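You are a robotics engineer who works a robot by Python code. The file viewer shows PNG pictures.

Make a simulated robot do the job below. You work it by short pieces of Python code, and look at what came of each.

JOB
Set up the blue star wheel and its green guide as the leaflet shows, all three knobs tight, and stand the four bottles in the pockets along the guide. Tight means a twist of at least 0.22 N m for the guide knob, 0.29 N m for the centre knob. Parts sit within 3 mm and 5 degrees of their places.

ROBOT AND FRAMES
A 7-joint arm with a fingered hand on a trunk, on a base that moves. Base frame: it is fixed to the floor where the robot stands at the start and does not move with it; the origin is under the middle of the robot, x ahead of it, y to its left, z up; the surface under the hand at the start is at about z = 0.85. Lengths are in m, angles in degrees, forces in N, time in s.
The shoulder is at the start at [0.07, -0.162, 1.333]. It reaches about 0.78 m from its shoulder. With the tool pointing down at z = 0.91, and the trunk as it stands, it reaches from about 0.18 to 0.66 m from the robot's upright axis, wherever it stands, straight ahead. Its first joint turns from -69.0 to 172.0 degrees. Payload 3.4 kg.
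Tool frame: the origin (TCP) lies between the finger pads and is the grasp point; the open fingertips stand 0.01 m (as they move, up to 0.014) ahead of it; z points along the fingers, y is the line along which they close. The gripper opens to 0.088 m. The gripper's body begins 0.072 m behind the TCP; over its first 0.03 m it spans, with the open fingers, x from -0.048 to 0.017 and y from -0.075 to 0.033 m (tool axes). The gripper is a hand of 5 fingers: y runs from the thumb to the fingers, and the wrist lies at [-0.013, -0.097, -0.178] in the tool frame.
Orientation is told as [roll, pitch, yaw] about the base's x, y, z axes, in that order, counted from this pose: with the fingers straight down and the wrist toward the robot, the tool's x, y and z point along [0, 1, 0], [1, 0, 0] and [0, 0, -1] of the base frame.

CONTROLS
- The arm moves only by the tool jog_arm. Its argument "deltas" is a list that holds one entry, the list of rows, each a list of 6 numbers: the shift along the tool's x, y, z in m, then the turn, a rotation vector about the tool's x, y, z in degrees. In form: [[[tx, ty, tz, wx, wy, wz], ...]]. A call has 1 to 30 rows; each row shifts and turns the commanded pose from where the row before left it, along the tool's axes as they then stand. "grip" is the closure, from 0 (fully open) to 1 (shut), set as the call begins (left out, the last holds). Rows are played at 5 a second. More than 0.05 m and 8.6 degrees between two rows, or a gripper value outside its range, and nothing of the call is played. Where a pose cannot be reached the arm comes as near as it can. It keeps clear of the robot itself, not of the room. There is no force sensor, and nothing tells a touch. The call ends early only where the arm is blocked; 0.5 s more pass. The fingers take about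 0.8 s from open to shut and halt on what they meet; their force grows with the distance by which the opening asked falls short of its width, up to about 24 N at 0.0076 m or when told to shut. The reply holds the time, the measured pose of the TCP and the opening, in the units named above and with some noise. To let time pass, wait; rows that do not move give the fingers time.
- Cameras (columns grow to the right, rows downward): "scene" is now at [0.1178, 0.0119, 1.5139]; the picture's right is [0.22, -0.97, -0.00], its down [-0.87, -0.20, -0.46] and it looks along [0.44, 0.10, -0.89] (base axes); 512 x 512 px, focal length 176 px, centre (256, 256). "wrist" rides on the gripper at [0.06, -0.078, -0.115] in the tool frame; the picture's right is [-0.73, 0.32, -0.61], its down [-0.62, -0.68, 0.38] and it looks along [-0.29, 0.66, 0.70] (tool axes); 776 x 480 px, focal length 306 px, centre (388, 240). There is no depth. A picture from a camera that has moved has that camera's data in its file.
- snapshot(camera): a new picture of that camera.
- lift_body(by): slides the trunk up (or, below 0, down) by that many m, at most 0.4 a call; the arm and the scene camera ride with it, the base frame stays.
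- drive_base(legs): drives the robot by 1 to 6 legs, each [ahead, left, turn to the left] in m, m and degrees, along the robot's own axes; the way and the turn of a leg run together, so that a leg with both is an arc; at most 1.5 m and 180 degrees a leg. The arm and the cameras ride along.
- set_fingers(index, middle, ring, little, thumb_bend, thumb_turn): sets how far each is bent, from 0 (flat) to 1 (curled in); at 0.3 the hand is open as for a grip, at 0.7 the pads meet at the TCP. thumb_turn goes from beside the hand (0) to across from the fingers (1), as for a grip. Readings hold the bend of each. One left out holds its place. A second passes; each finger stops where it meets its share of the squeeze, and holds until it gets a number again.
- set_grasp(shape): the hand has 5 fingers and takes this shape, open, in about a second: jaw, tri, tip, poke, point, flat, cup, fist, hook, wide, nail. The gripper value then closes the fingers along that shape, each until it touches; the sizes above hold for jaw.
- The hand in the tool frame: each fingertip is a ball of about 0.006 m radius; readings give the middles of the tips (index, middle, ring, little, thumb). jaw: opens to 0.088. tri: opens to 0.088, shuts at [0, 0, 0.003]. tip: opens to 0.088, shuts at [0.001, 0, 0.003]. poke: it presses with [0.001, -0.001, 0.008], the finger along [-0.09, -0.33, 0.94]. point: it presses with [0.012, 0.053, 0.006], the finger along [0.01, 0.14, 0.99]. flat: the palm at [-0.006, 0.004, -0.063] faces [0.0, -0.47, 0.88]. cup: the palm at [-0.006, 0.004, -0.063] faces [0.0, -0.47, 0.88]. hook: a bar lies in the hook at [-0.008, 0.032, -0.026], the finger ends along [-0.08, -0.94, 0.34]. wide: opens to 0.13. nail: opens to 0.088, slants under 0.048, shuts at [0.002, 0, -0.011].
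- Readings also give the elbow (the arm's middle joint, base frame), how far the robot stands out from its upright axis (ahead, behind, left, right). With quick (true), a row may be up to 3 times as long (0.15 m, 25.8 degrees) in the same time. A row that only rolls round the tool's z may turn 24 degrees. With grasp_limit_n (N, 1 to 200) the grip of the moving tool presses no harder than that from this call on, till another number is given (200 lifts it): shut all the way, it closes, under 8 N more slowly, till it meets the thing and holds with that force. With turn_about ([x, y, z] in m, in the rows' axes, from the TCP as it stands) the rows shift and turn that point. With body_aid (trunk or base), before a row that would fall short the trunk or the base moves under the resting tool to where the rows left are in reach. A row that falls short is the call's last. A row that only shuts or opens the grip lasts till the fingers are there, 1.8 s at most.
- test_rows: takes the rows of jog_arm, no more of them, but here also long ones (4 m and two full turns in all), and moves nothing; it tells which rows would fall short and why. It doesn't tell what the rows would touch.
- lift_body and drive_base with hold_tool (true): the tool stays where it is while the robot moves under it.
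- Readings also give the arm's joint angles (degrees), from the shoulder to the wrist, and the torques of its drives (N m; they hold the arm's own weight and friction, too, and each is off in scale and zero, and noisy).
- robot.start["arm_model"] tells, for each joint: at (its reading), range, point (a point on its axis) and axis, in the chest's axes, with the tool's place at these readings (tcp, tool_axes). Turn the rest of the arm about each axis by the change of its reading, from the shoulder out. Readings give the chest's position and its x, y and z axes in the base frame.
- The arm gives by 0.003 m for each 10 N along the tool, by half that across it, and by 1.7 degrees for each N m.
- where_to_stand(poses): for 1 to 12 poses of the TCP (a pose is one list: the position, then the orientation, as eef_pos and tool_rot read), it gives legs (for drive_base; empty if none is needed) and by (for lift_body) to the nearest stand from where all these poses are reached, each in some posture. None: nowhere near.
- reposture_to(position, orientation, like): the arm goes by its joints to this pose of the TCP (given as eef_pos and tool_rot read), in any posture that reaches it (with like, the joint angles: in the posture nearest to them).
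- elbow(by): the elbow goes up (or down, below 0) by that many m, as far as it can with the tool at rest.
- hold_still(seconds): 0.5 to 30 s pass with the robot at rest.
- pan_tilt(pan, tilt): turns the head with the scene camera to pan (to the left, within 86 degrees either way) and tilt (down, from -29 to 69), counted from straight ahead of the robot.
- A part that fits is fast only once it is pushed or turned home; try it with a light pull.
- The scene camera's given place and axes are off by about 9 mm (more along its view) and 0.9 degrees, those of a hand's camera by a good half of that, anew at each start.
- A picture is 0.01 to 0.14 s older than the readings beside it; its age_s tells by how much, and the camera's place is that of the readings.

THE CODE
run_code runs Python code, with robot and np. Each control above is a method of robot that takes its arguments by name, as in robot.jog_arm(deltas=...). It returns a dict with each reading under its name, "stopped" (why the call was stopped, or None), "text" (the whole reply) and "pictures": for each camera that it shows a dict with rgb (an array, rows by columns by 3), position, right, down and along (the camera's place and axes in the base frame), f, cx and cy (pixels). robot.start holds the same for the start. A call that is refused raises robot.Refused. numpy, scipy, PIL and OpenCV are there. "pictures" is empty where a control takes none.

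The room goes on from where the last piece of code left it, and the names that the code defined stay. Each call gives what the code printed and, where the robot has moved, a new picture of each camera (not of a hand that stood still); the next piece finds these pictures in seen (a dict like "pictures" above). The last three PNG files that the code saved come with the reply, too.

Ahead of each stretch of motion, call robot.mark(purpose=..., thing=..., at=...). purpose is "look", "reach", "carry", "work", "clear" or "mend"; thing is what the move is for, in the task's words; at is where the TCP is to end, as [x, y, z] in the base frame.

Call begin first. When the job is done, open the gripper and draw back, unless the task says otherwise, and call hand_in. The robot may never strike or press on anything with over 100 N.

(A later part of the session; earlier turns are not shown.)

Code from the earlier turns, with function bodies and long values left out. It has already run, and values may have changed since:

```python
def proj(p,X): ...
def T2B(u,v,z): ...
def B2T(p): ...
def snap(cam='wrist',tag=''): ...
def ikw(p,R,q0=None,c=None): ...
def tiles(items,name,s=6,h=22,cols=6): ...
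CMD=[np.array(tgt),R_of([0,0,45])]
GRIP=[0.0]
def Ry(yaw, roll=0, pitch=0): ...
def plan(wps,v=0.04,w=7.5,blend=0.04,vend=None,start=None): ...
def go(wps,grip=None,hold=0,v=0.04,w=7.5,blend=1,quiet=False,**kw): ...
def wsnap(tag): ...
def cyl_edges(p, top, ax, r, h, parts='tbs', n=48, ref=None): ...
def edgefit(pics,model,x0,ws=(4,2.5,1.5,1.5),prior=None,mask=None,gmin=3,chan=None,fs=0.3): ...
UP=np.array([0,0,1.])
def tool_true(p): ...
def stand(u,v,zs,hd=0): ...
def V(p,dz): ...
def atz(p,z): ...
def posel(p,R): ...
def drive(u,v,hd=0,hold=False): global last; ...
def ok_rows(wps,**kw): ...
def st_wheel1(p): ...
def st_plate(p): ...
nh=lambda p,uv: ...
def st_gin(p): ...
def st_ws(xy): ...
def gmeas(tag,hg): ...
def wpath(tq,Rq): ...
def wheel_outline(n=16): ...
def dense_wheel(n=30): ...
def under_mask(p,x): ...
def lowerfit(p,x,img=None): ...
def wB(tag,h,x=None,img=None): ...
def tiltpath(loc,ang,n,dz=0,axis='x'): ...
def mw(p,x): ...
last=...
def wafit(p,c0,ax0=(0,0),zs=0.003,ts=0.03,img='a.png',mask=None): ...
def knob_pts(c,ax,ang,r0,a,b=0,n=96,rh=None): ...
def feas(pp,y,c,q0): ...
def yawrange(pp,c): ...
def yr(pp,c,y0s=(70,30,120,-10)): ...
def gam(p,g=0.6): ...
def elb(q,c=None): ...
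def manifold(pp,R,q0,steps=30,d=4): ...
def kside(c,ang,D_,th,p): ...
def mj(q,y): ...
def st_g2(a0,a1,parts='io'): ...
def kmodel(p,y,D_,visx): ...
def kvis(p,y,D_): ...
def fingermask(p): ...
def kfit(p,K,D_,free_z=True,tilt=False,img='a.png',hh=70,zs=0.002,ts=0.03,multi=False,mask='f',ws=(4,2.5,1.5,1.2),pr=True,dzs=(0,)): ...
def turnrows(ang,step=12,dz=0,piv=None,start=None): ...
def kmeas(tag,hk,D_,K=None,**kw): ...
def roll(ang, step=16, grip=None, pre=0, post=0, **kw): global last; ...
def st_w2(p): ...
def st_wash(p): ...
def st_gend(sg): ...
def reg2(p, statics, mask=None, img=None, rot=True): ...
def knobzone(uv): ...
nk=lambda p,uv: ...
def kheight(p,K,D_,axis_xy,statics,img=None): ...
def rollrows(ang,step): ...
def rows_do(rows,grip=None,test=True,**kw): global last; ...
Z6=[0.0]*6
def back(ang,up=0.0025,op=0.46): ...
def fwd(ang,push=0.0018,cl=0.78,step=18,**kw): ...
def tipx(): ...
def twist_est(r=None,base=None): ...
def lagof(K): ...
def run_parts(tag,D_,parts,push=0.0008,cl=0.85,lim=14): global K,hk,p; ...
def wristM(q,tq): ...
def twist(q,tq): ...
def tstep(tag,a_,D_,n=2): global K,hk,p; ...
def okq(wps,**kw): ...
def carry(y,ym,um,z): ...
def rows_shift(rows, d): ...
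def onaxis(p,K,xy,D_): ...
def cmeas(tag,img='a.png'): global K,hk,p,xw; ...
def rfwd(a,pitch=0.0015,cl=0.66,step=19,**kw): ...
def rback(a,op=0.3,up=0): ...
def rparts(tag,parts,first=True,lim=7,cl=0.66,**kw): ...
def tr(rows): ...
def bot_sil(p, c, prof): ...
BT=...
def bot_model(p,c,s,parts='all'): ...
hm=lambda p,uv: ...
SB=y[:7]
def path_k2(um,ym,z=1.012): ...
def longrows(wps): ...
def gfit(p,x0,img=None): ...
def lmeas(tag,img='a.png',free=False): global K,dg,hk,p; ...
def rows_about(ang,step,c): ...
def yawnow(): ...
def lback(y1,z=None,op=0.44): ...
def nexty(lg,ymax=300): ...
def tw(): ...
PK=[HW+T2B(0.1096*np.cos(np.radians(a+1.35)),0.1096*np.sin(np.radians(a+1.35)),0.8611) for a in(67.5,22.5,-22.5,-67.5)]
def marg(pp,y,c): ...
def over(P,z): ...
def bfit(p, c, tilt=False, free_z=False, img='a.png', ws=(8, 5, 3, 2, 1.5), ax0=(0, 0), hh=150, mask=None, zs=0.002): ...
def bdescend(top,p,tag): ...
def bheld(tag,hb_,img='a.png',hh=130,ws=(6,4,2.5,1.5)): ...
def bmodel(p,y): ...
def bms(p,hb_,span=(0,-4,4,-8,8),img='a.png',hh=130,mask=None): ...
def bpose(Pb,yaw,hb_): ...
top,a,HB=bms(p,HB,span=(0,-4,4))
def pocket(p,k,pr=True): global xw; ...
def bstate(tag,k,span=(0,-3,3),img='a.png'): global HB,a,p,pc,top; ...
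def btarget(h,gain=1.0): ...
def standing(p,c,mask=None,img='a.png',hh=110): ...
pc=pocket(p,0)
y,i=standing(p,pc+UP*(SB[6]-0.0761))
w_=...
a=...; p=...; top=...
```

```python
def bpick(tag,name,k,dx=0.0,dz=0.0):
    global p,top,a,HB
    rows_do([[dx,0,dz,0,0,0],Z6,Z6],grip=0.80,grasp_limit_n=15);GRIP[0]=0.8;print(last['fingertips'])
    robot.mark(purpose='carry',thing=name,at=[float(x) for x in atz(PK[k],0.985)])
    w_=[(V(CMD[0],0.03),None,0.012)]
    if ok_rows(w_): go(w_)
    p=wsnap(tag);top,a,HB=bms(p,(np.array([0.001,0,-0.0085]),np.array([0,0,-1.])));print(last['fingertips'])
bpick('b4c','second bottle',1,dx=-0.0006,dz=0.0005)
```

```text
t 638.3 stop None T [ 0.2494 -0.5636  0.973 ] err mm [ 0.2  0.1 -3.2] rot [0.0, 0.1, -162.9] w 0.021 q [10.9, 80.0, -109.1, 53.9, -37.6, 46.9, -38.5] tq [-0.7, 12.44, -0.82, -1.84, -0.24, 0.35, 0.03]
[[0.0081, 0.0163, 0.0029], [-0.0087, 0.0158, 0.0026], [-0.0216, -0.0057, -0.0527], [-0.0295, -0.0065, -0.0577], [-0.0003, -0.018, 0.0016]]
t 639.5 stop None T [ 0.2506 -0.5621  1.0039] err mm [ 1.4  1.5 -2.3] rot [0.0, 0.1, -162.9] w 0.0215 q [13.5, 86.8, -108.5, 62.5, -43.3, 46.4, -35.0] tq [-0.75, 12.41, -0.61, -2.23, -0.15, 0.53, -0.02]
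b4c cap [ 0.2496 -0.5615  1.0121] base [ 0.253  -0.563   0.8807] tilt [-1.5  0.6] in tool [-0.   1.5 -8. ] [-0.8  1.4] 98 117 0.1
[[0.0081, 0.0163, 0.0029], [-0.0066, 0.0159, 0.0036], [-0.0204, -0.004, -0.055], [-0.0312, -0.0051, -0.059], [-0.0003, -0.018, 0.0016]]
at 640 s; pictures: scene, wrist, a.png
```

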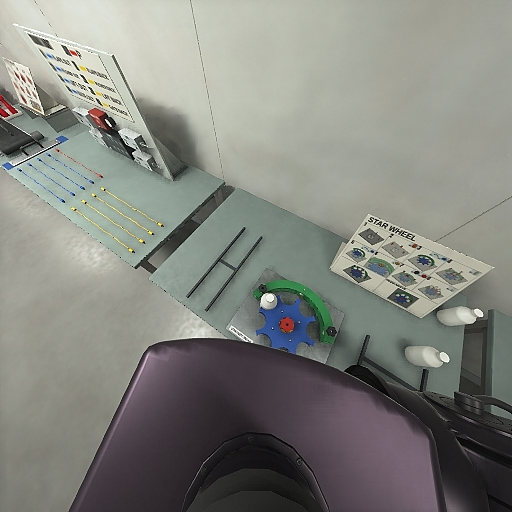

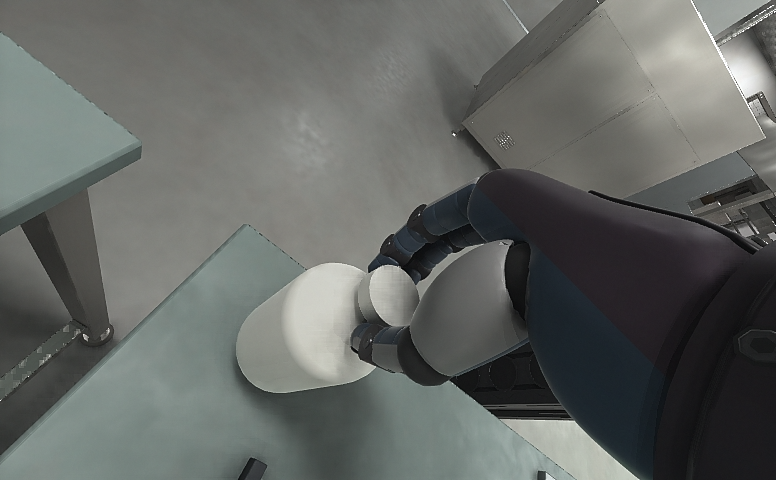

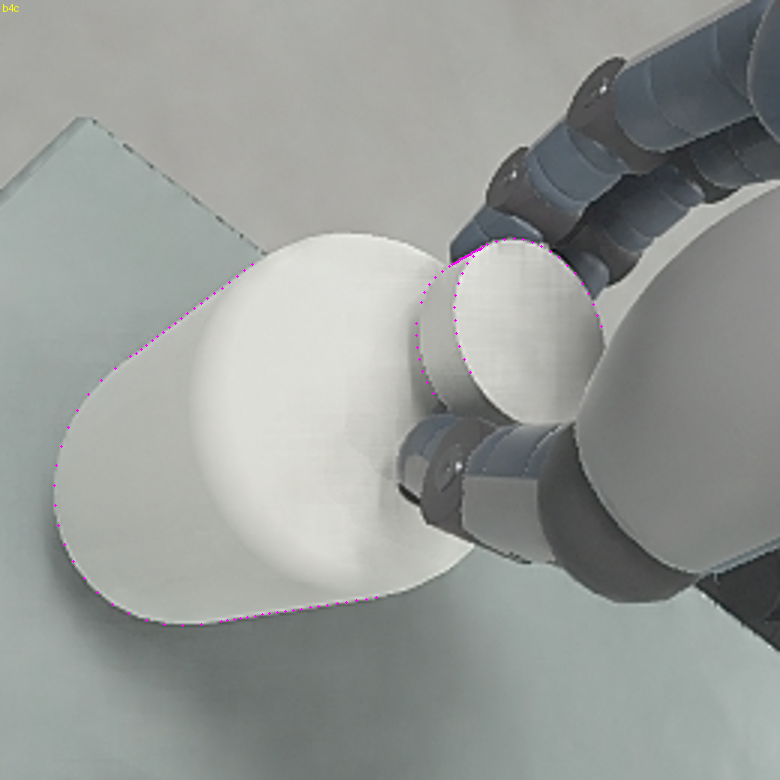

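```python
ERR=T2B(0.0005,0.001,-0.0025)
w_=[bpose(T2B(0.255,-0.555,0.92),180,HB),bpose(T2B(0.32,-0.42,0.975),163,HB),bpose(T2B(0.385,-0.17,0.988),150,HB),bpose(atz(PK[1],0.98)-ERR+T2B(0,-0.01,0),150,HB),bpose(atz(PK[1],0.952)-ERR,150,HB)]
if ok_rows(w_) and ok_rows(w_+[bpose(atz(PK[1],0.861),150,HB)]): go(w_,v=0.035)
bstate('b4d',1)
```

```text
t 644.9 stop None T [0.4232 0.048  1.0749] err mm [-0.2  2.2 -3.1] rot [-0.8, -1.5, 164.9] w 0.0215 q [51.5, 44.5, -80.4, 106.4, -83.3, 68.3, 101.6] tq [7.88, 2.77, 4.31, 2.89, 0.4, -0.08, -0.01]
b4d cap [0.4231 0.0484 1.0821] base [0.4233 0.0494 0.9506] tilt [-0.1 -0.4] in tool [ 0.   1.6 -7.5] [-0.4  1.3] 91 117 0.19
wheel [0.3236 0.0033 0.9372] [-0.03  0.09  1.22] 157 124 0.11 sd [0.08 0.04 0.15] [0.07 0.08 0.03]
   base - pocket mm [-1.1  1.8 13.5] cap - pocket [-1.2  0.9] tips [[8.1, 16.3], [-6.6, 15.9], [-0.3, -18.0]]
at 645 s; pictures: scene, wrist, a.png
```

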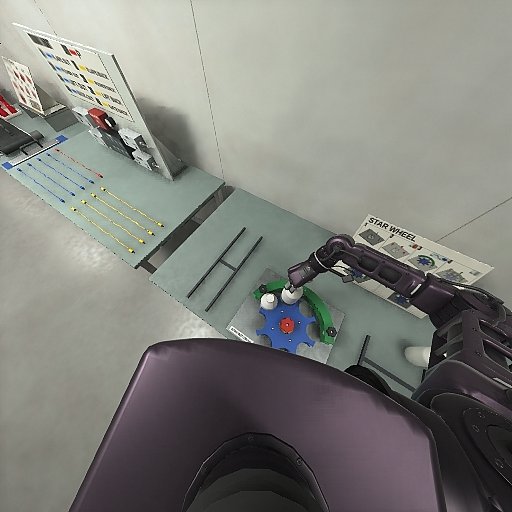

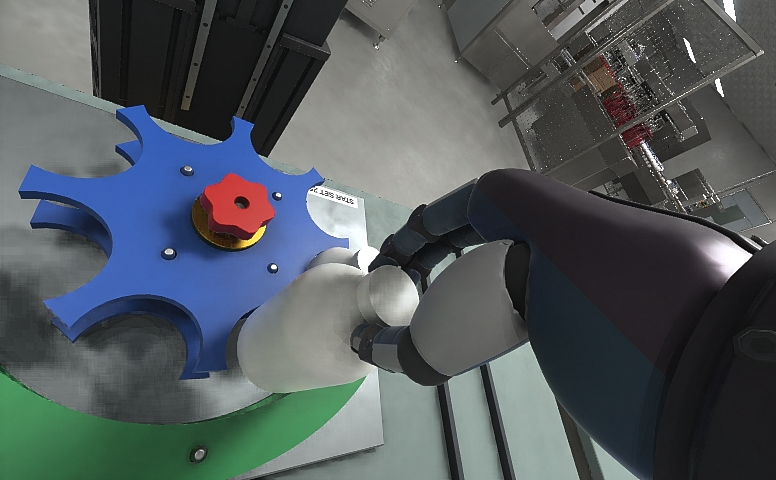

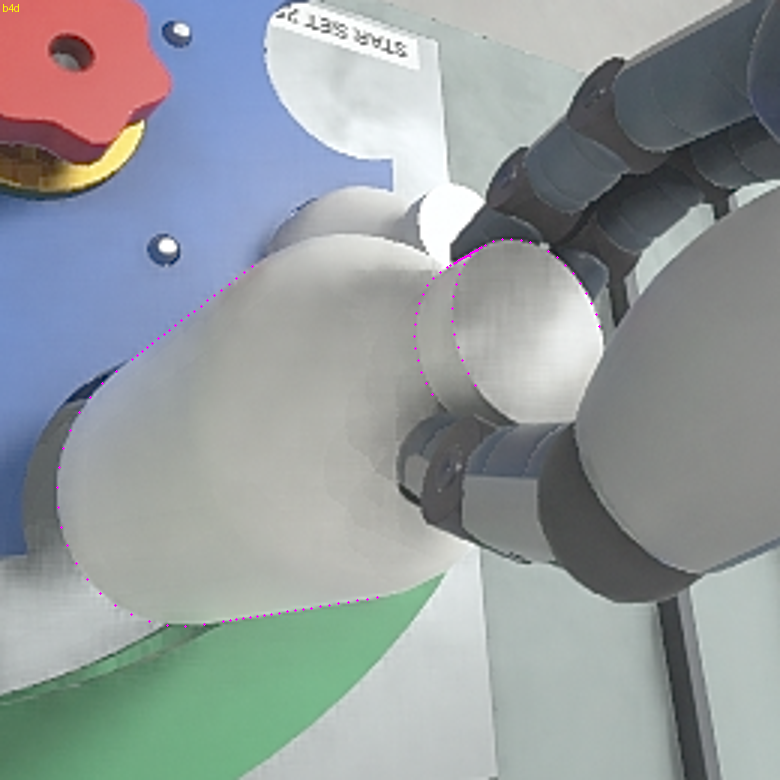

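```python
def binsert(tag,k,h=-0.02):
    t1=btarget(0.004,gain=0.8);t2=btarget(h,gain=0.8);w_=[(t1[0],t1[1],0.006),(t2[0],t2[1],0.006)]
    if ok_rows(w_,w=1.5): go(w_,w=1.5)
    bstate(tag,k,span=(0,))
binsert('b4e',1)
```

```text
t 647.0 stop None T [0.4242 0.0464 1.0419] err mm [-0.4  1.7 -2.6] rot [-0.7, -1.2, 164.9] w 0.0174 q [48.7, 42.5, -81.5, 101.0, -85.0, 66.5, 97.5] tq [8.45, 2.48, 4.18, 2.99, 0.36, 0.04, 0.06]
b4e cap [0.4242 0.0465 1.0488] base [0.4264 0.0487 0.9173] tilt [-0.9 -1. ] in tool [ 1.3  0.7 -7. ] [0.7 1.5] 88 115 0.16
wheel [0.3232 0.004  0.9383] [0.01 0.07 1.28] 159 136 0.12 sd [0.07 0.04 0.12] [0.06 0.06 0.03]
   base - pocket mm [  2.6   0.4 -21. ] cap - pocket [ 0.4 -1.8] tips [[8.8, 15.8], [-7.8, 13.9], [-1.4, -17.2]]
at 647 s; pictures: scene, wrist, a.png
```

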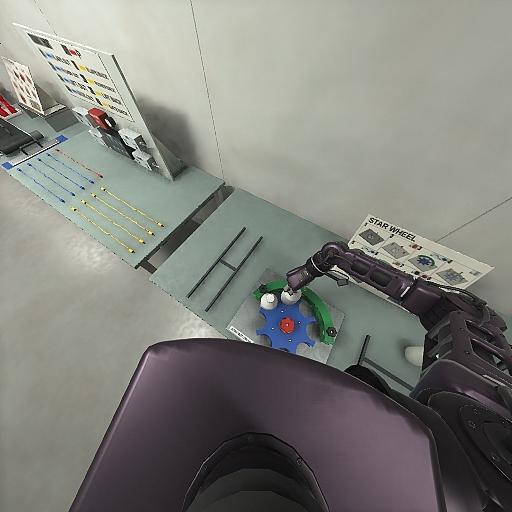

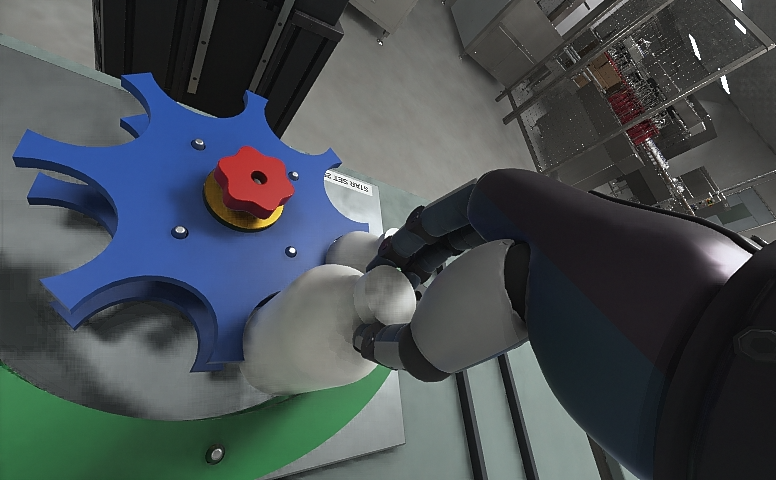

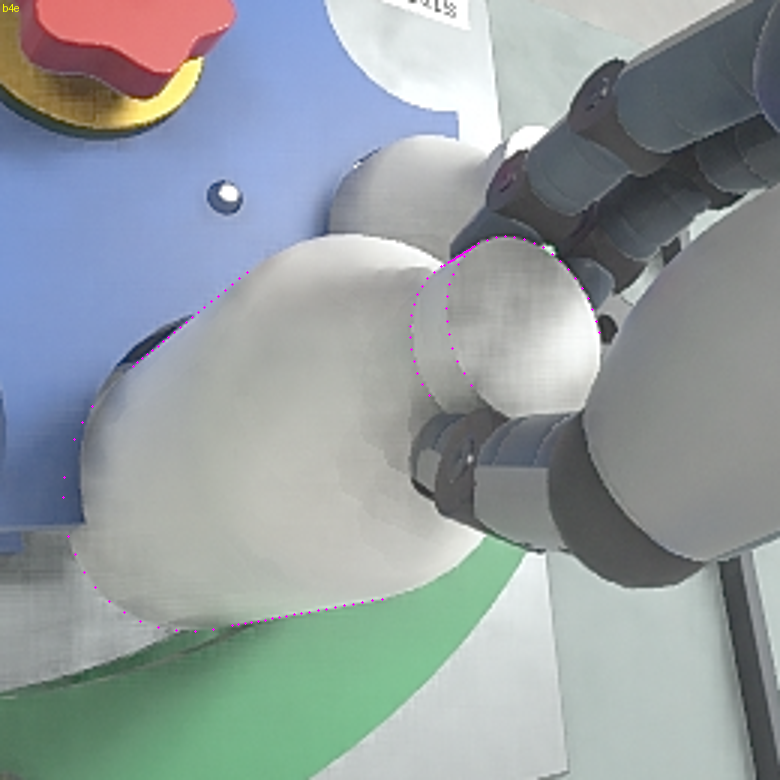

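```python
def bdown(tag,k):
    t1=btarget(-0.038,gain=0.7);t2=btarget(-0.0765,gain=0.7);w_=[(t1[0],t1[1],0.007),(V(t2[0],0.008),t2[1],0.008),(t2[0],t2[1],0.005)]
    if ok_rows(w_,w=1.5): go(w_,w=1.5)
    global p,pc
    p=wsnap(tag);pc=pocket(p,k);t,R=tool_true(p);y,i=standing(p,t+R@HB[0]);print('cap - pocket',(B2T(y-pc)*1e3).round(1),'(standing: 55)','in tool',(R.T@(y-t)*1e3).round(1),i['n'],i['med'],tipx())
    return (y-pc)[2]
hc_=bdown('b4f',1)
```

```text
t 649.5 stop None T [0.4241 0.048  0.9877] err mm [ 0.6  2.2 -1.4] rot [0.5, -1.6, 164.9] w 0.0188 q [44.4, 37.9, -82.9, 90.1, -85.5, 64.2, 90.2] tq [8.17, 2.21, 3.67, 2.12, 0.3, 0.22, 0.01]
wheel [0.3235 0.0035 0.9377] [0.08 0.06 1.2 ] 151 124 0.11 sd [0.07 0.04 0.08] [0.04 0.05 0.03]
cap - pocket [-2.2 -0.2 54.8] (standing: 55) in tool [ 1.6  2.3 -5.4] 76 0.33 [[7.9, 15.1], [-8.0, 13.8], [-0.3, -16.4]]
at 649 s; pictures: scene, wrist, a.png
```

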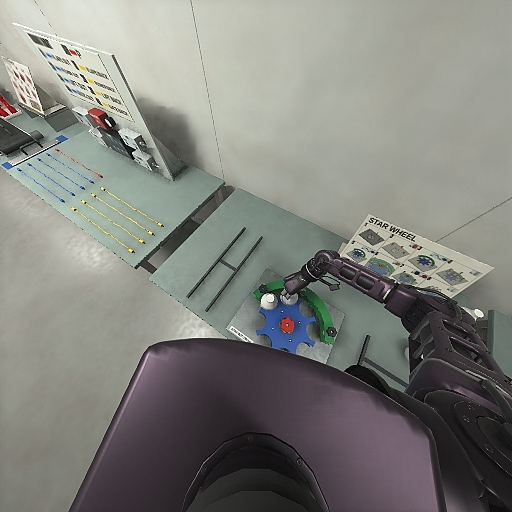

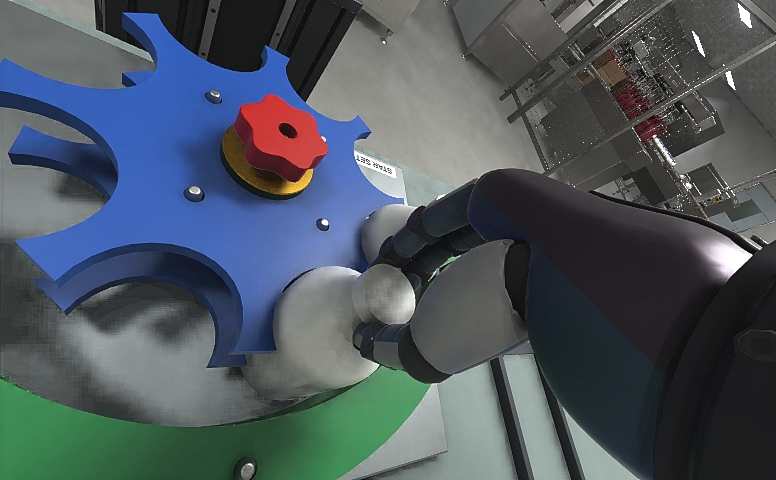

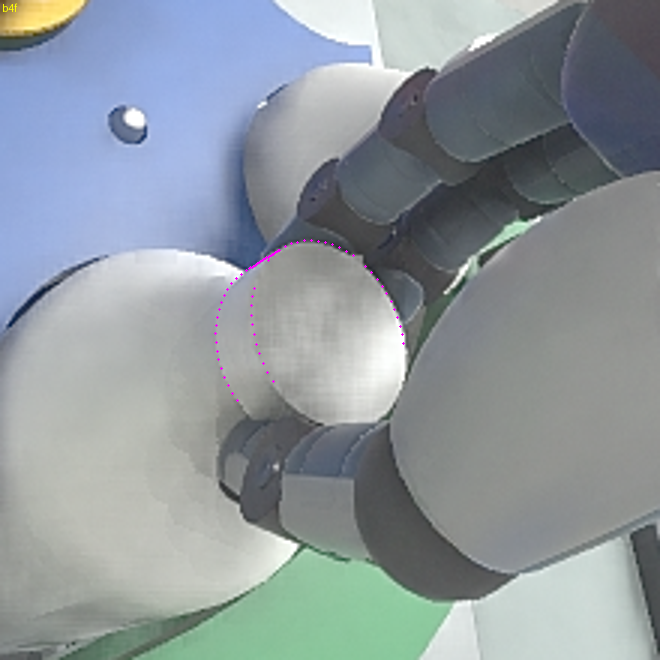

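```python
def brelease(tag,name,k,dn=0.0012):
    global p,pc
    robot.mark(purpose='clear',thing=name,at=[float(x) for x in V(CMD[0],0.03)])
    if dn: rows_do(rows_shift([Z6],[0,0,-dn]))
    rows_do([Z6,Z6]+rows_shift([Z6],[0,0,0.006])+rows_shift([Z6,Z6],[0,0,0.024]),grip=0.42);GRIP[0]=0.42
    p=wsnap(tag);pc=pocket(p,k);y,i=standing(p,pc+UP*(SB[6]-0.0761));print('cap - pocket',(B2T(y-pc)*1e3).round(1),'(standing: 55)',i['n'],i['med'])
brelease('b4g','second bottle',1)
ys_=list(range(-60,181,30));print('yaw',ys_)
for (u,v,hd,zs) in[(0.088,-0.2,20,1.447),(0.11,-0.22,20,1.40),(0.11,-0.25,35,1.447),(0.10,-0.25,45,1.40),(0.12,-0.3,35,1.447)]:
    c=stand(u,v,zs,hd);print((u,v,hd,zs))
    for nm,X,zs_ in[('b1',BT[0],(0.973,1.08)),('b2',BT[1],(0.973,1.10))]+[('P%d'%k,PK[k],(0.985,1.10)) for k in(2,3)]:
        print('  ',nm,[min(marg(atz(X,z),y,c) for z in zs_) for y in ys_])
```

```text
t 650.2 stop None T [0.4246 0.0485 0.9858] err mm [ 1.2  2.7 -2.1] rot [0.5, -1.6, 165.0] w 0.0179 q [44.4, 37.7, -82.9, 89.7, -85.5, 64.2, 90.0] tq [7.21, 2.39, 3.33, 1.99, 0.16, 0.21, 0.03]
t 652.4 stop None T [0.4227 0.0472 1.015 ] err mm [-0.7  1.5 -2.9] rot [0.4, -1.4, 165.0] w 0.0516 q [46.6, 40.1, -82.2, 95.6, -85.2, 65.9, 94.3] tq [8.3, 2.39, 4.09, 2.42, 0.5, 0.13, -0.02]
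wheel [0.3223 0.0034 0.9384] [0.1  0.03 1.23] 163 136 0.2 sd [0.06 0.04 0.09] [0.05 0.05 0.03]
cap - pocket [ 1.3  0.6 55.4] (standing: 55) 102 0.19
yaw [-60, -30, 0, 30, 60, 90, 120, 150, 180]
(0.088, -0.2, 20, 1.447)
   b1 [-1, -1, -1, -1, -1, -1, -1, -1, -1]
   b2 [2, 15, 19, 29, 41, 30, 10, 2, -1]
   P2 [2, -1, 2, 2, 8, 25, 37, 27, 16]
   P3 [2, -1, -1, -1, 2, 9, 18, 29, 25]
(0.11, -0.22, 20, 1.4)
   b1 [18, 33, 48, -1, -1, -1, -1, -1, -1]
   b2 [2, 3, 7, 17, 29, 33, 22, 9, 3]
   P2 [-1, -1, 2, 2, 2, 20, 31, 28, 14]
   P3 [2, -1, -1, -1, -1, 2, 12, 23, 25]
(0.11, -0.25, 35, 1.447)
   b1 [22, 43, 45, -1, -1, -1, -1, -1, -1]
   b2 [2, 5, 10, 19, 30, 39, 33, 22, 16]
   P2 [2, -1, 2, 2, 3, 20, 30, 32, 19]
   P3 [2, -1, -1, -1, -1, 4, 12, 22, 21]
(0.1, -0.25, 45, 1.4)
   b1 [29, 44, 42, 21, -1, -1, -1, -1, -1]
   b2 [3, 2, 7, 17, 24, 28, 27, 23, 17]
   P2 [2, -1, -1, 2, 2, 10, 20, 32, 17]
   P3 [2, -1, -1, -1, -1, -1, 2, 13, 21]
(0.12, -0.3, 35, 1.447)
   b1 [14, 35, 56, 41, -1, -1, -1, -1, -1]
   b2 [2, -1, 3, 11, 21, 30, 37, 24, 14]
   P2 [2, -1, 2, 2, 3, 27, 37, 31, 23]
   P3 [2, -1, -1, 2, 2, 10, 18, 29, 24]
at 652 s; pictures: scene, wrist, a.png
```

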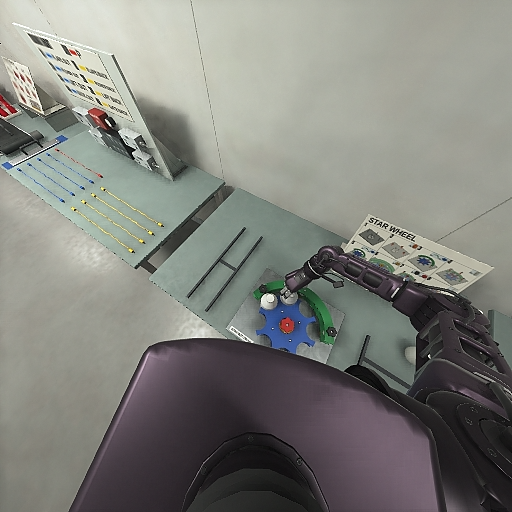

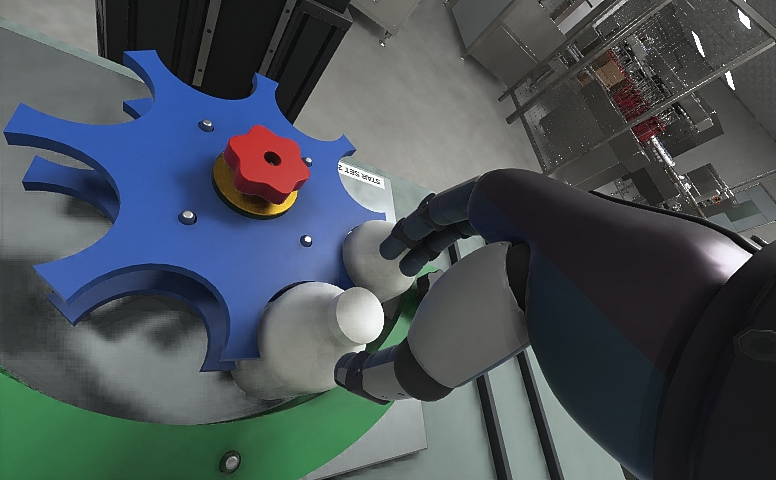

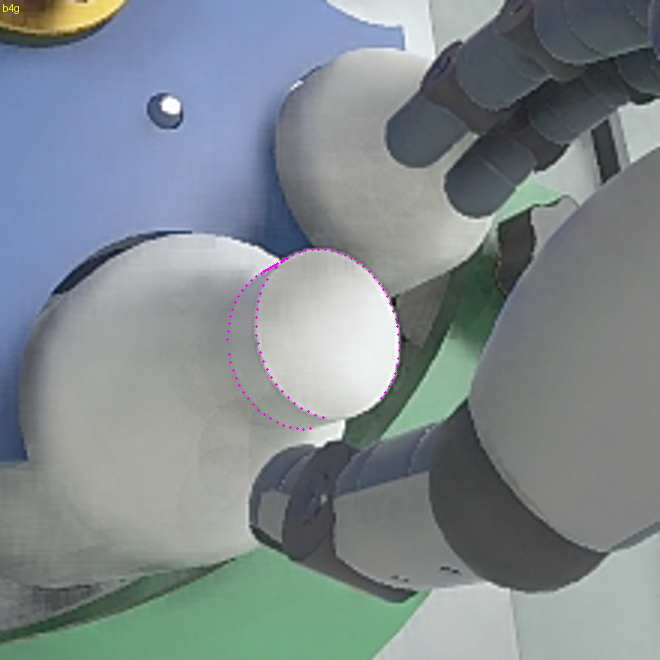

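```python
robot.mark(purpose='reach',thing='third bottle',at=[float(x) for x in atz(BT[1],0.974)])
print(last['elbow'],last['stands out'])
drive(0.11,-0.25,35)
ps=snap('scene','sE');print(posel(*CMD))
for yb in(90,105):
    w_=[(T2B(0.47,-0.28,1.04),Ry((165+yb)/2)),(atz(BT[1],1.022),Ry(yb))]
    print(yb,okq(w_+[(atz(BT[1],0.975),None),(atz(BT[1],1.04),None),(T2B(0.49,-0.33,1.10),Ry(yb+10)),(T2B(0.45,-0.16,1.11),Ry(125)),(atz(PK[2],1.09),Ry(135)),(atz(PK[2],0.985),None)]))
```

```text
[0.4916, -0.1039, 1.2826] [0.465, 0.261, 0.261, 0.409]
t 655.0 stop None T [ 0.423  -0.1205  1.015 ] err mm [-0.6  1.5 -2.9] rot [0.6, -1.4, 179.9] w 0.0516 q [46.6, 40.0, -82.2, 95.5, -85.2, 65.9, 94.3] tq [8.51, 2.19, 4.01, 2.69, 0.42, 0.07, -0.01]
base [ 0.1122 -0.251   1.4549] 35.06 [0.1671, -0.2138, 50.3] [0.465, 0.261, 0.261, 0.408] [0.5977, -0.2332, 1.2821]
[0.44077855740766914, -0.008231678710705792, 1.0178555976461998, 0.4492336893511243, -1.5043282554183468, 179.92472532538582]
90 (True, 'every row is in reach\nfingertips at the last pose, as now bent (base frame): [[0.388, 0.085, 0.978], [0.396, 0')
105 (True, 'every row is in reach\nfingertips at the last pose, as now bent (base frame): [[0.388, 0.085, 0.978], [0.397, 0')
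at 655 s; pictures: scene, wrist
```

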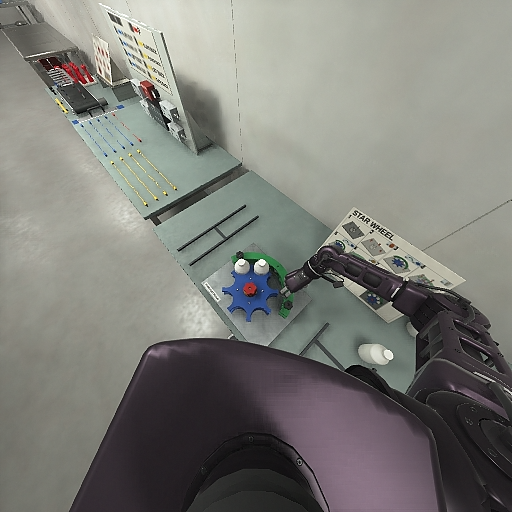

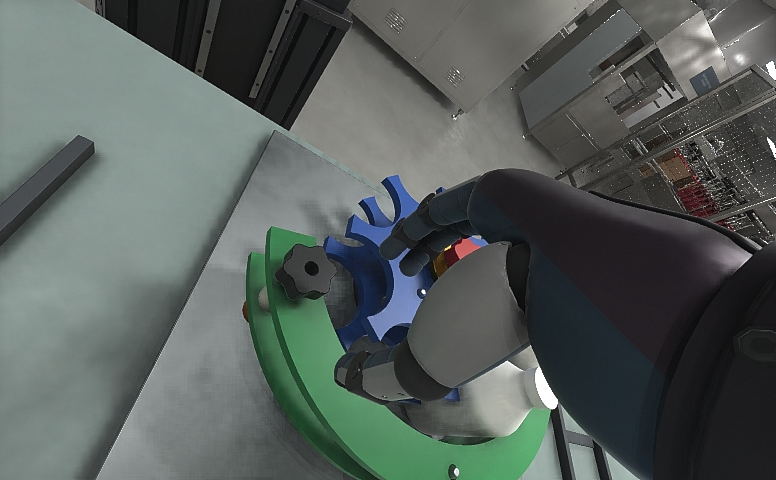

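```python
w_=[(T2B(0.47,-0.28,1.04),Ry(138)),(atz(BT[1],1.022),Ry(105))]
if ok_rows(w_):
    go(w_)
    p=wsnap('b2a');top,a=bfit(p,V(BT[1],SB[6]),free_z=True,hh=130,img='b.png',ws=(12,8,5,3,2,1.5))
    if np.linalg.norm(top-V(BT[1],SB[6]))<0.008: p,(top,a)=bdescend(top,p,'b2b');print(last['fingertips'])
```

```text
t 658.4 stop None T [ 0.5199 -0.4762  1.0203] err mm [-0.5 -1.  -1.7] rot [-0.1, 0.2, 120.1] w 0.0516 q [14.7, 91.8, -80.9, 89.3, -12.6, 37.5, 39.8] tq [2.03, 11.4, 2.59, 0.34, 0.08, 0.52, 0.05]
b2a cap [ 0.521  -0.4741  0.9813] base [ 0.521  -0.4741  0.8498] tilt [0. 0.] in tool [-1.   1.1 38.9] 156 0.19 [0.03 0.1  0.17]
[ 0.5216 -0.4738  0.9753]
t 659.8 stop None T [ 0.5199 -0.4738  0.9737] err mm [-1.7  0.  -1.6] rot [-0.1, 0.2, 120.1] w 0.0516 q [13.4, 83.3, -81.1, 79.7, -11.4, 38.4, 36.7] tq [1.61, 10.94, 2.17, 0.1, 0.14, 0.39, 0.02]
b2b cap [ 0.5201 -0.474   0.9817] base [ 0.5201 -0.474   0.8502] tilt [0. 0.] in tool [ 0.7 -0.7 -8.3] 126 0.23 [0.03 0.1  0.13]
[[0.0071, 0.0322, 0.0035], [-0.008, 0.0313, 0.0035], [-0.0205, -0.0056, -0.0469], [-0.0311, -0.0065, -0.0525], [0.0002, -0.0332, 0.0021]]
at 660 s; pictures: scene, wrist, b.png, a.png
```

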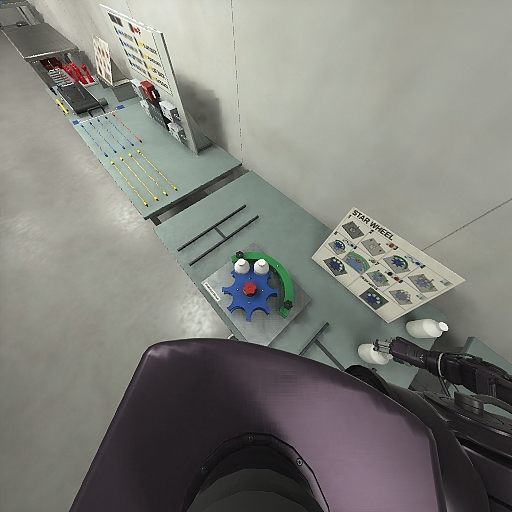

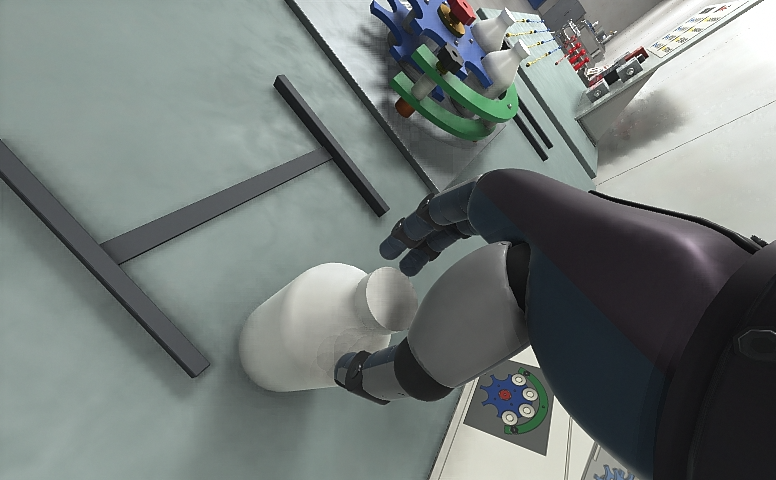

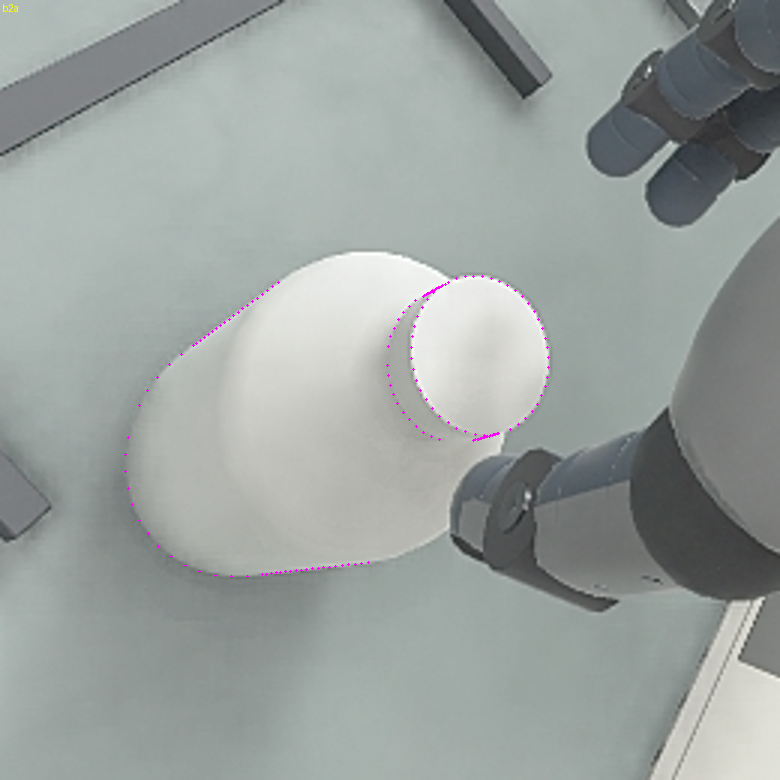

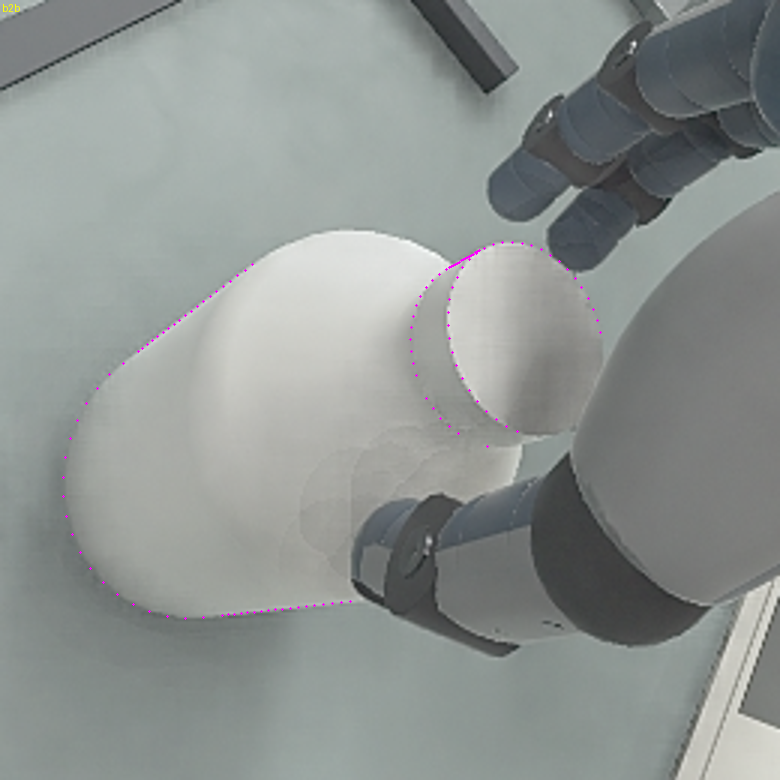

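```python
bpick('b2c','third bottle',2,dx=0.0004,dz=0.0003)
ERR=T2B(-0.0005,0.0005,-0.002)
if np.degrees(np.hypot(*a[:2]))<6 and HB[0][2]<-0.005:
    w_=[bpose(T2B(0.518,-0.465,0.915),106,HB),bpose(T2B(0.485,-0.33,0.98),115,HB),bpose(T2B(0.45,-0.16,0.988),127,HB),bpose(atz(PK[2],0.98)-ERR+T2B(0,-0.01,0),135,HB),bpose(atz(PK[2],0.952)-ERR,135,HB)]
    if ok_rows(w_) and ok_rows(w_+[bpose(atz(PK[2],0.861),135,HB)]):
        go(w_,v=0.035);bstate('b2d',2)
```

```text
t 661.7 stop None T [ 0.5195 -0.4732  0.9746] err mm [-1.7  0.7 -0.4] rot [-0.2, 0.1, 120.1] w 0.02 q [13.4, 83.4, -81.1, 79.8, -11.2, 38.4, 36.6] tq [1.57, 10.8, 1.86, -0.14, 0.04, 0.33, 0.04]
[[0.0084, 0.016, 0.0033], [-0.0073, 0.0167, 0.0031], [-0.0209, -0.0059, -0.0537], [-0.0312, -0.0057, -0.058], [0.0003, -0.0181, 0.0024]]
t 662.9 stop None T [ 0.5207 -0.4724  1.004 ] err mm [-0.5  1.6 -1. ] rot [-0.2, 0.3, 120.1] w 0.0212 q [14.0, 88.7, -80.5, 86.3, -12.7, 37.4, 39.2] tq [2.12, 10.85, 2.36, -0.23, 0.2, 0.52, 0.03]
b2c cap [ 0.5211 -0.471   1.0121] base [ 0.5181 -0.4778  0.8808] tilt [1.3 2.9] in tool [-0.4  1.2 -8.8] [-2.3  2.2] 98 117 0.11
[[0.0078, 0.0161, 0.0046], [-0.0071, 0.0159, 0.0024], [-0.0216, -0.004, -0.0553], [-0.0309, -0.0043, -0.0584], [0.0003, -0.0181, 0.0024]]
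t 667.2 stop None T [ 0.4264 -0.0369  1.074 ] err mm [ 0.6  0.8 -2.7] rot [-2.4, -2.2, 150.2] w 0.0211 q [39.1, 35.1, -63.2, 104.8, -103.9, 63.0, 132.1] tq [8.6, 2.02, 4.43, 3.59, 0.35, -0.28, 0.02]
b2d cap [ 0.4263 -0.0358  1.0829] base [ 0.4268 -0.0343  0.9515] tilt [-0.3 -0.6] in tool [-0.4  1.3 -8.5] [-1.8  1.9] 92 116 0.12
wheel [0.3239 0.0028 0.9385] [ 0.09 -0.07  1.22] 118 94 0.1 sd [0.15 0.07 0.25] [0.1  0.11 0.04]
   base - pocket mm [ 0.4  2.8 13. ] cap - pocket [-0.2  1.3] tips [[7.0, 15.9], [-7.0, 15.0], [0.3, -18.1]]
at 667 s; pictures: scene, wrist, a.png
```

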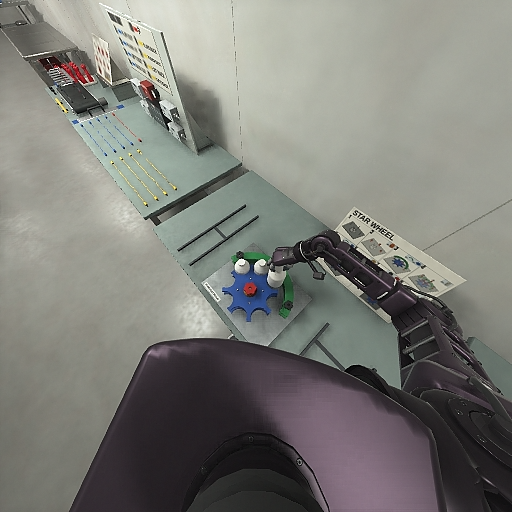

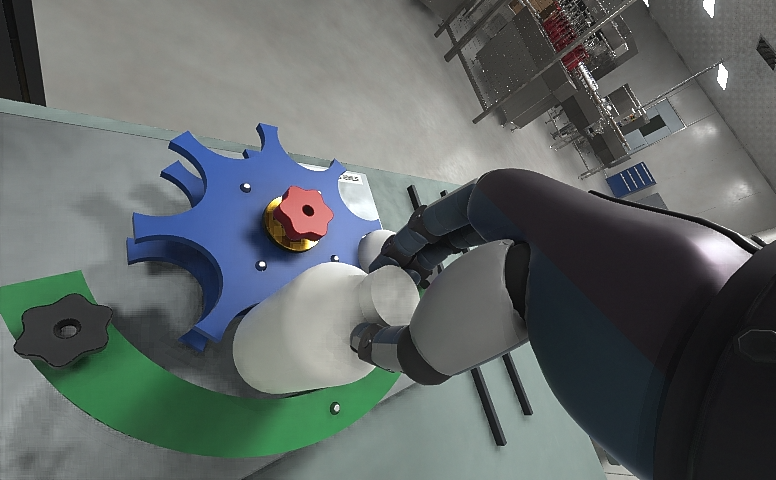

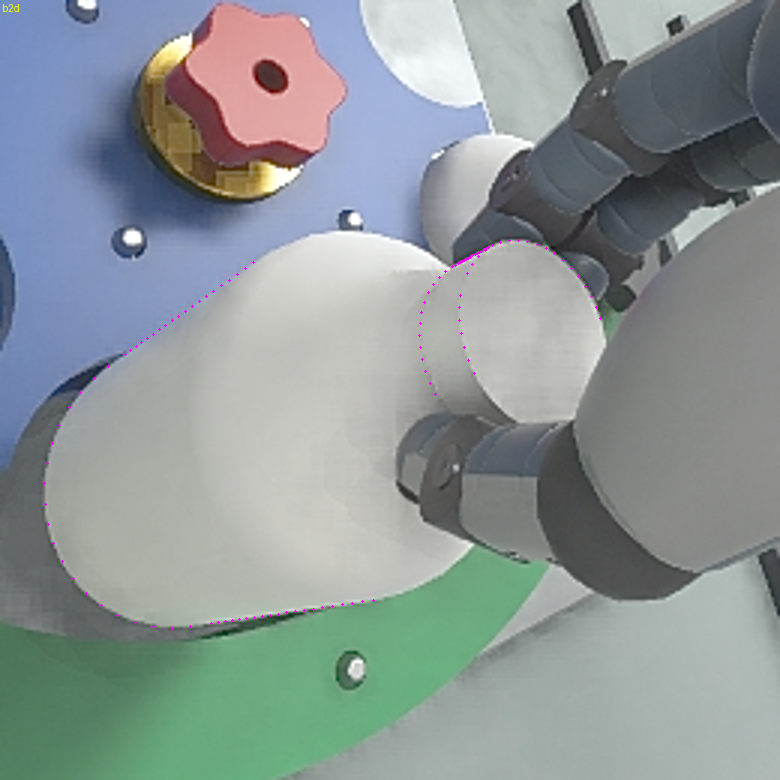

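```python
binsert('b2e',2)
```

```text
t 669.2 stop None T [ 0.426  -0.0399  1.0413] err mm [ 0.2 -0.5 -2.4] rot [-1.9, -1.9, 150.2] w 0.0211 q [36.7, 33.8, -64.4, 99.8, -104.6, 60.5, 127.7] tq [7.79, 2.15, 4.0, 3.83, 0.28, -0.33, 0.01]
b2e cap [ 0.426  -0.0388  1.0502] base [ 0.4264 -0.0387  0.9188] tilt [-0.1 -0.1] in tool [-0.4  1.2 -8.5] [-1.8  1.9] 82 110 0.11
wheel [0.3239 0.0019 0.9386] [ 0.06 -0.    1.22] 119 99 0.1 sd [0.12 0.07 0.18] [0.07 0.09 0.04]
   base - pocket mm [  0.   -0.7 -19.8] cap - pocket [-0.3 -0.8] tips [[7.0, 15.9], [-7.0, 15.0], [0.3, -18.1]]
at 669 s; pictures: scene, wrist, a.png
```

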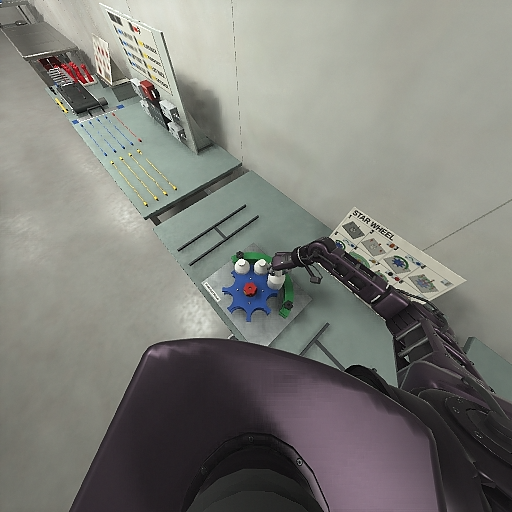

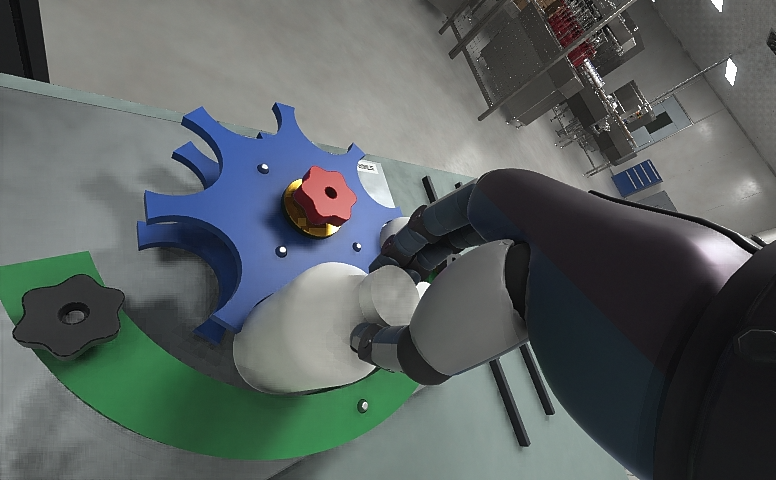

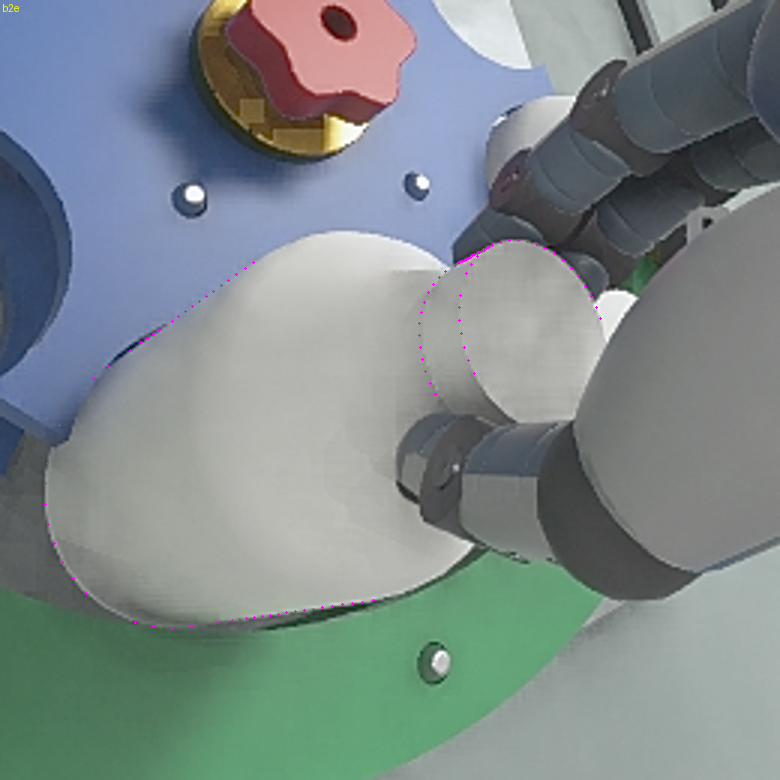

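```python
hc_=bdown('b2f',2)
if 0.052<hc_<0.0575: brelease('b2g','third bottle',2,dn=0.001 if hc_>0.0545 else 0)
for yb in(0,-15):
    w_=[(atz(CMD[0],1.035)+T2B(0.005,-0.03,0),Ry(130)),(T2B(0.52,-0.28,1.04),Ry(80)),(T2B(0.64,-0.49,1.035),Ry(25)),(atz(BT[0],1.022),Ry(yb))]
    print(yb,okq(w_+[(atz(BT[0],0.975),None)]),okq(w_+[(atz(BT[0],0.975),None),(atz(BT[0],1.02),None),(T2B(0.62,-0.52,1.07),Ry(25)),(T2B(0.47,-0.30,1.11),Ry(95)),(atz(PK[3],1.11),Ry(155)),(atz(PK[3],0.985),None)]))
    P=plan(w_);q=np.array(last['joint angles'])
    for a_ in P[::4]+[P[-1]]:
        q,e,er=ikw(a_[0],a_[1],q);print('   ',B2T(a_[0]).round(3),round(posel(*a_)[5]-15)%360,q.round(0),round(e,4),round(er,1),elb(q).round(3))
```

```text
t 671.7 stop None T [ 0.4265 -0.0386  0.9857] err mm [ 0.5  0.1 -1.3] rot [-2.1, -2.0, 150.2] w 0.0212 q [33.1, 30.2, -65.5, 89.0, -104.0, 55.6, 118.2] tq [6.63, 2.2, 3.01, 2.74, -0.02, -0.08, -0.01]
wheel [0.3233 0.0027 0.9379] [ 0.07 -0.02  1.15] 124 111 0.1 sd [0.12 0.06 0.13] [0.05 0.06 0.04]
cap - pocket [-0.5  2.1 53.4] (standing: 55) in tool [-1.4  3.1 -5.8] 75 0.11 [[6.9, 12.8], [-6.6, 14.4], [-0.1, -16.3]]
t 674.1 stop None T [ 0.4263 -0.0377  1.0148] err mm [ 0.2  1.  -2.2] rot [-2.1, -1.8, 150.3] w 0.0493 q [35.6, 32.4, -66.3, 94.7, -104.3, 57.2, 123.6] tq [8.24, 1.12, 3.95, 3.26, 0.39, -0.15, -0.03]
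wheel [0.3233 0.0032 0.939 ] [ 0.09 -0.03  1.28] 125 108 0.1 sd [0.1  0.06 0.12] [0.06 0.06 0.04]
cap - pocket [ 0.4 -1.7 55.1] (standing: 55) 103 0.1
0 (True, 'every row is in reach\nfingertips at the last pose, as now bent (base frame): [[0.897, -0.333, 0.971], [0.901, ') (True, 'every row is in reach\nfingertips at the last pose, as now bent (base frame): [[0.347, 0.0, 0.979], [0.35, 0.01')
    [ 0.429 -0.054  1.026] 132 [  35.   36.  -65.  100. -105.   58.  128.] 0.0 0.0 [ 0.485 -0.38   1.245]
    [ 0.477 -0.177  1.038] 104 [  20.   62.  -57.  115. -112.   41.  150.] 0.0 0.0 [ 0.469 -0.511  1.302]
    [ 0.53  -0.297  1.04 ] 76 [ -21.   77.  -23.  116. -118.   21.  170.] 0.0 0.0 [ 0.428 -0.587  1.371]
    [ 0.593 -0.407  1.037] 47 [ -50.   63.   17.  105. -112.   25.  170.] 0.0 0.0 [ 0.352 -0.617  1.35 ]
    [ 0.672 -0.511  1.031] 18 [ -30.   46.   31.   86. -121.   45.  170.] 0.0 0.0 [ 0.328 -0.577  1.266]
    [ 0.749 -0.561  1.022] 0 [  -4.   45.   32.   60. -134.   48.  170.] 0.0 0.0 [ 0.398 -0.522  1.244]
-15 (True, 'every row is in reach\nfingertips at the last pose, as now bent (base frame): [[0.899, -0.341, 0.971], [0.899, ') (True, 'every row is in reach\nfingertips at the last pose, as now bent (base frame): [[0.348, 0.0, 0.979], [0.35, 0.01')
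    [ 0.429 -0.055  1.026] 132 [  35.   36.  -65.  100. -105.   58.  128.] 0.0 0.0 [ 0.485 -0.38   1.245]
    [ 0.477 -0.177  1.038] 104 [  20.   62.  -57.  115. -112.   41.  150.] 0.0 0.0 [ 0.468 -0.512  1.302]
    [ 0.53  -0.298  1.04 ] 75 [ -22.   77.  -23.  116. -118.   21.  170.] 0.0 0.0 [ 0.427 -0.587  1.371]
    [ 0.593 -0.409  1.037] 46 [ -50.   63.   18.  105. -112.   25.  170.] 0.0 0.0 [ 0.351 -0.617  1.349]
    [ 0.661 -0.504  1.033] 17 [ -29.   42.   34.   90. -125.   49.  170.] 0.0 0.0 [ 0.314 -0.567  1.25 ]
    [ 0.739 -0.555  1.023] 349 [   7.   29.   52.   69. -162.   60.  170.] 0.0001 0.0 [ 0.397 -0.452  1.199]
    [ 0.749 -0.561  1.022] 345 [   9.   31.   53.   64. -162.   58.  170.] 0.0046 1.8 [ 0.409 -0.454  1.207]
at 674 s; pictures: scene, wrist, a.png
```

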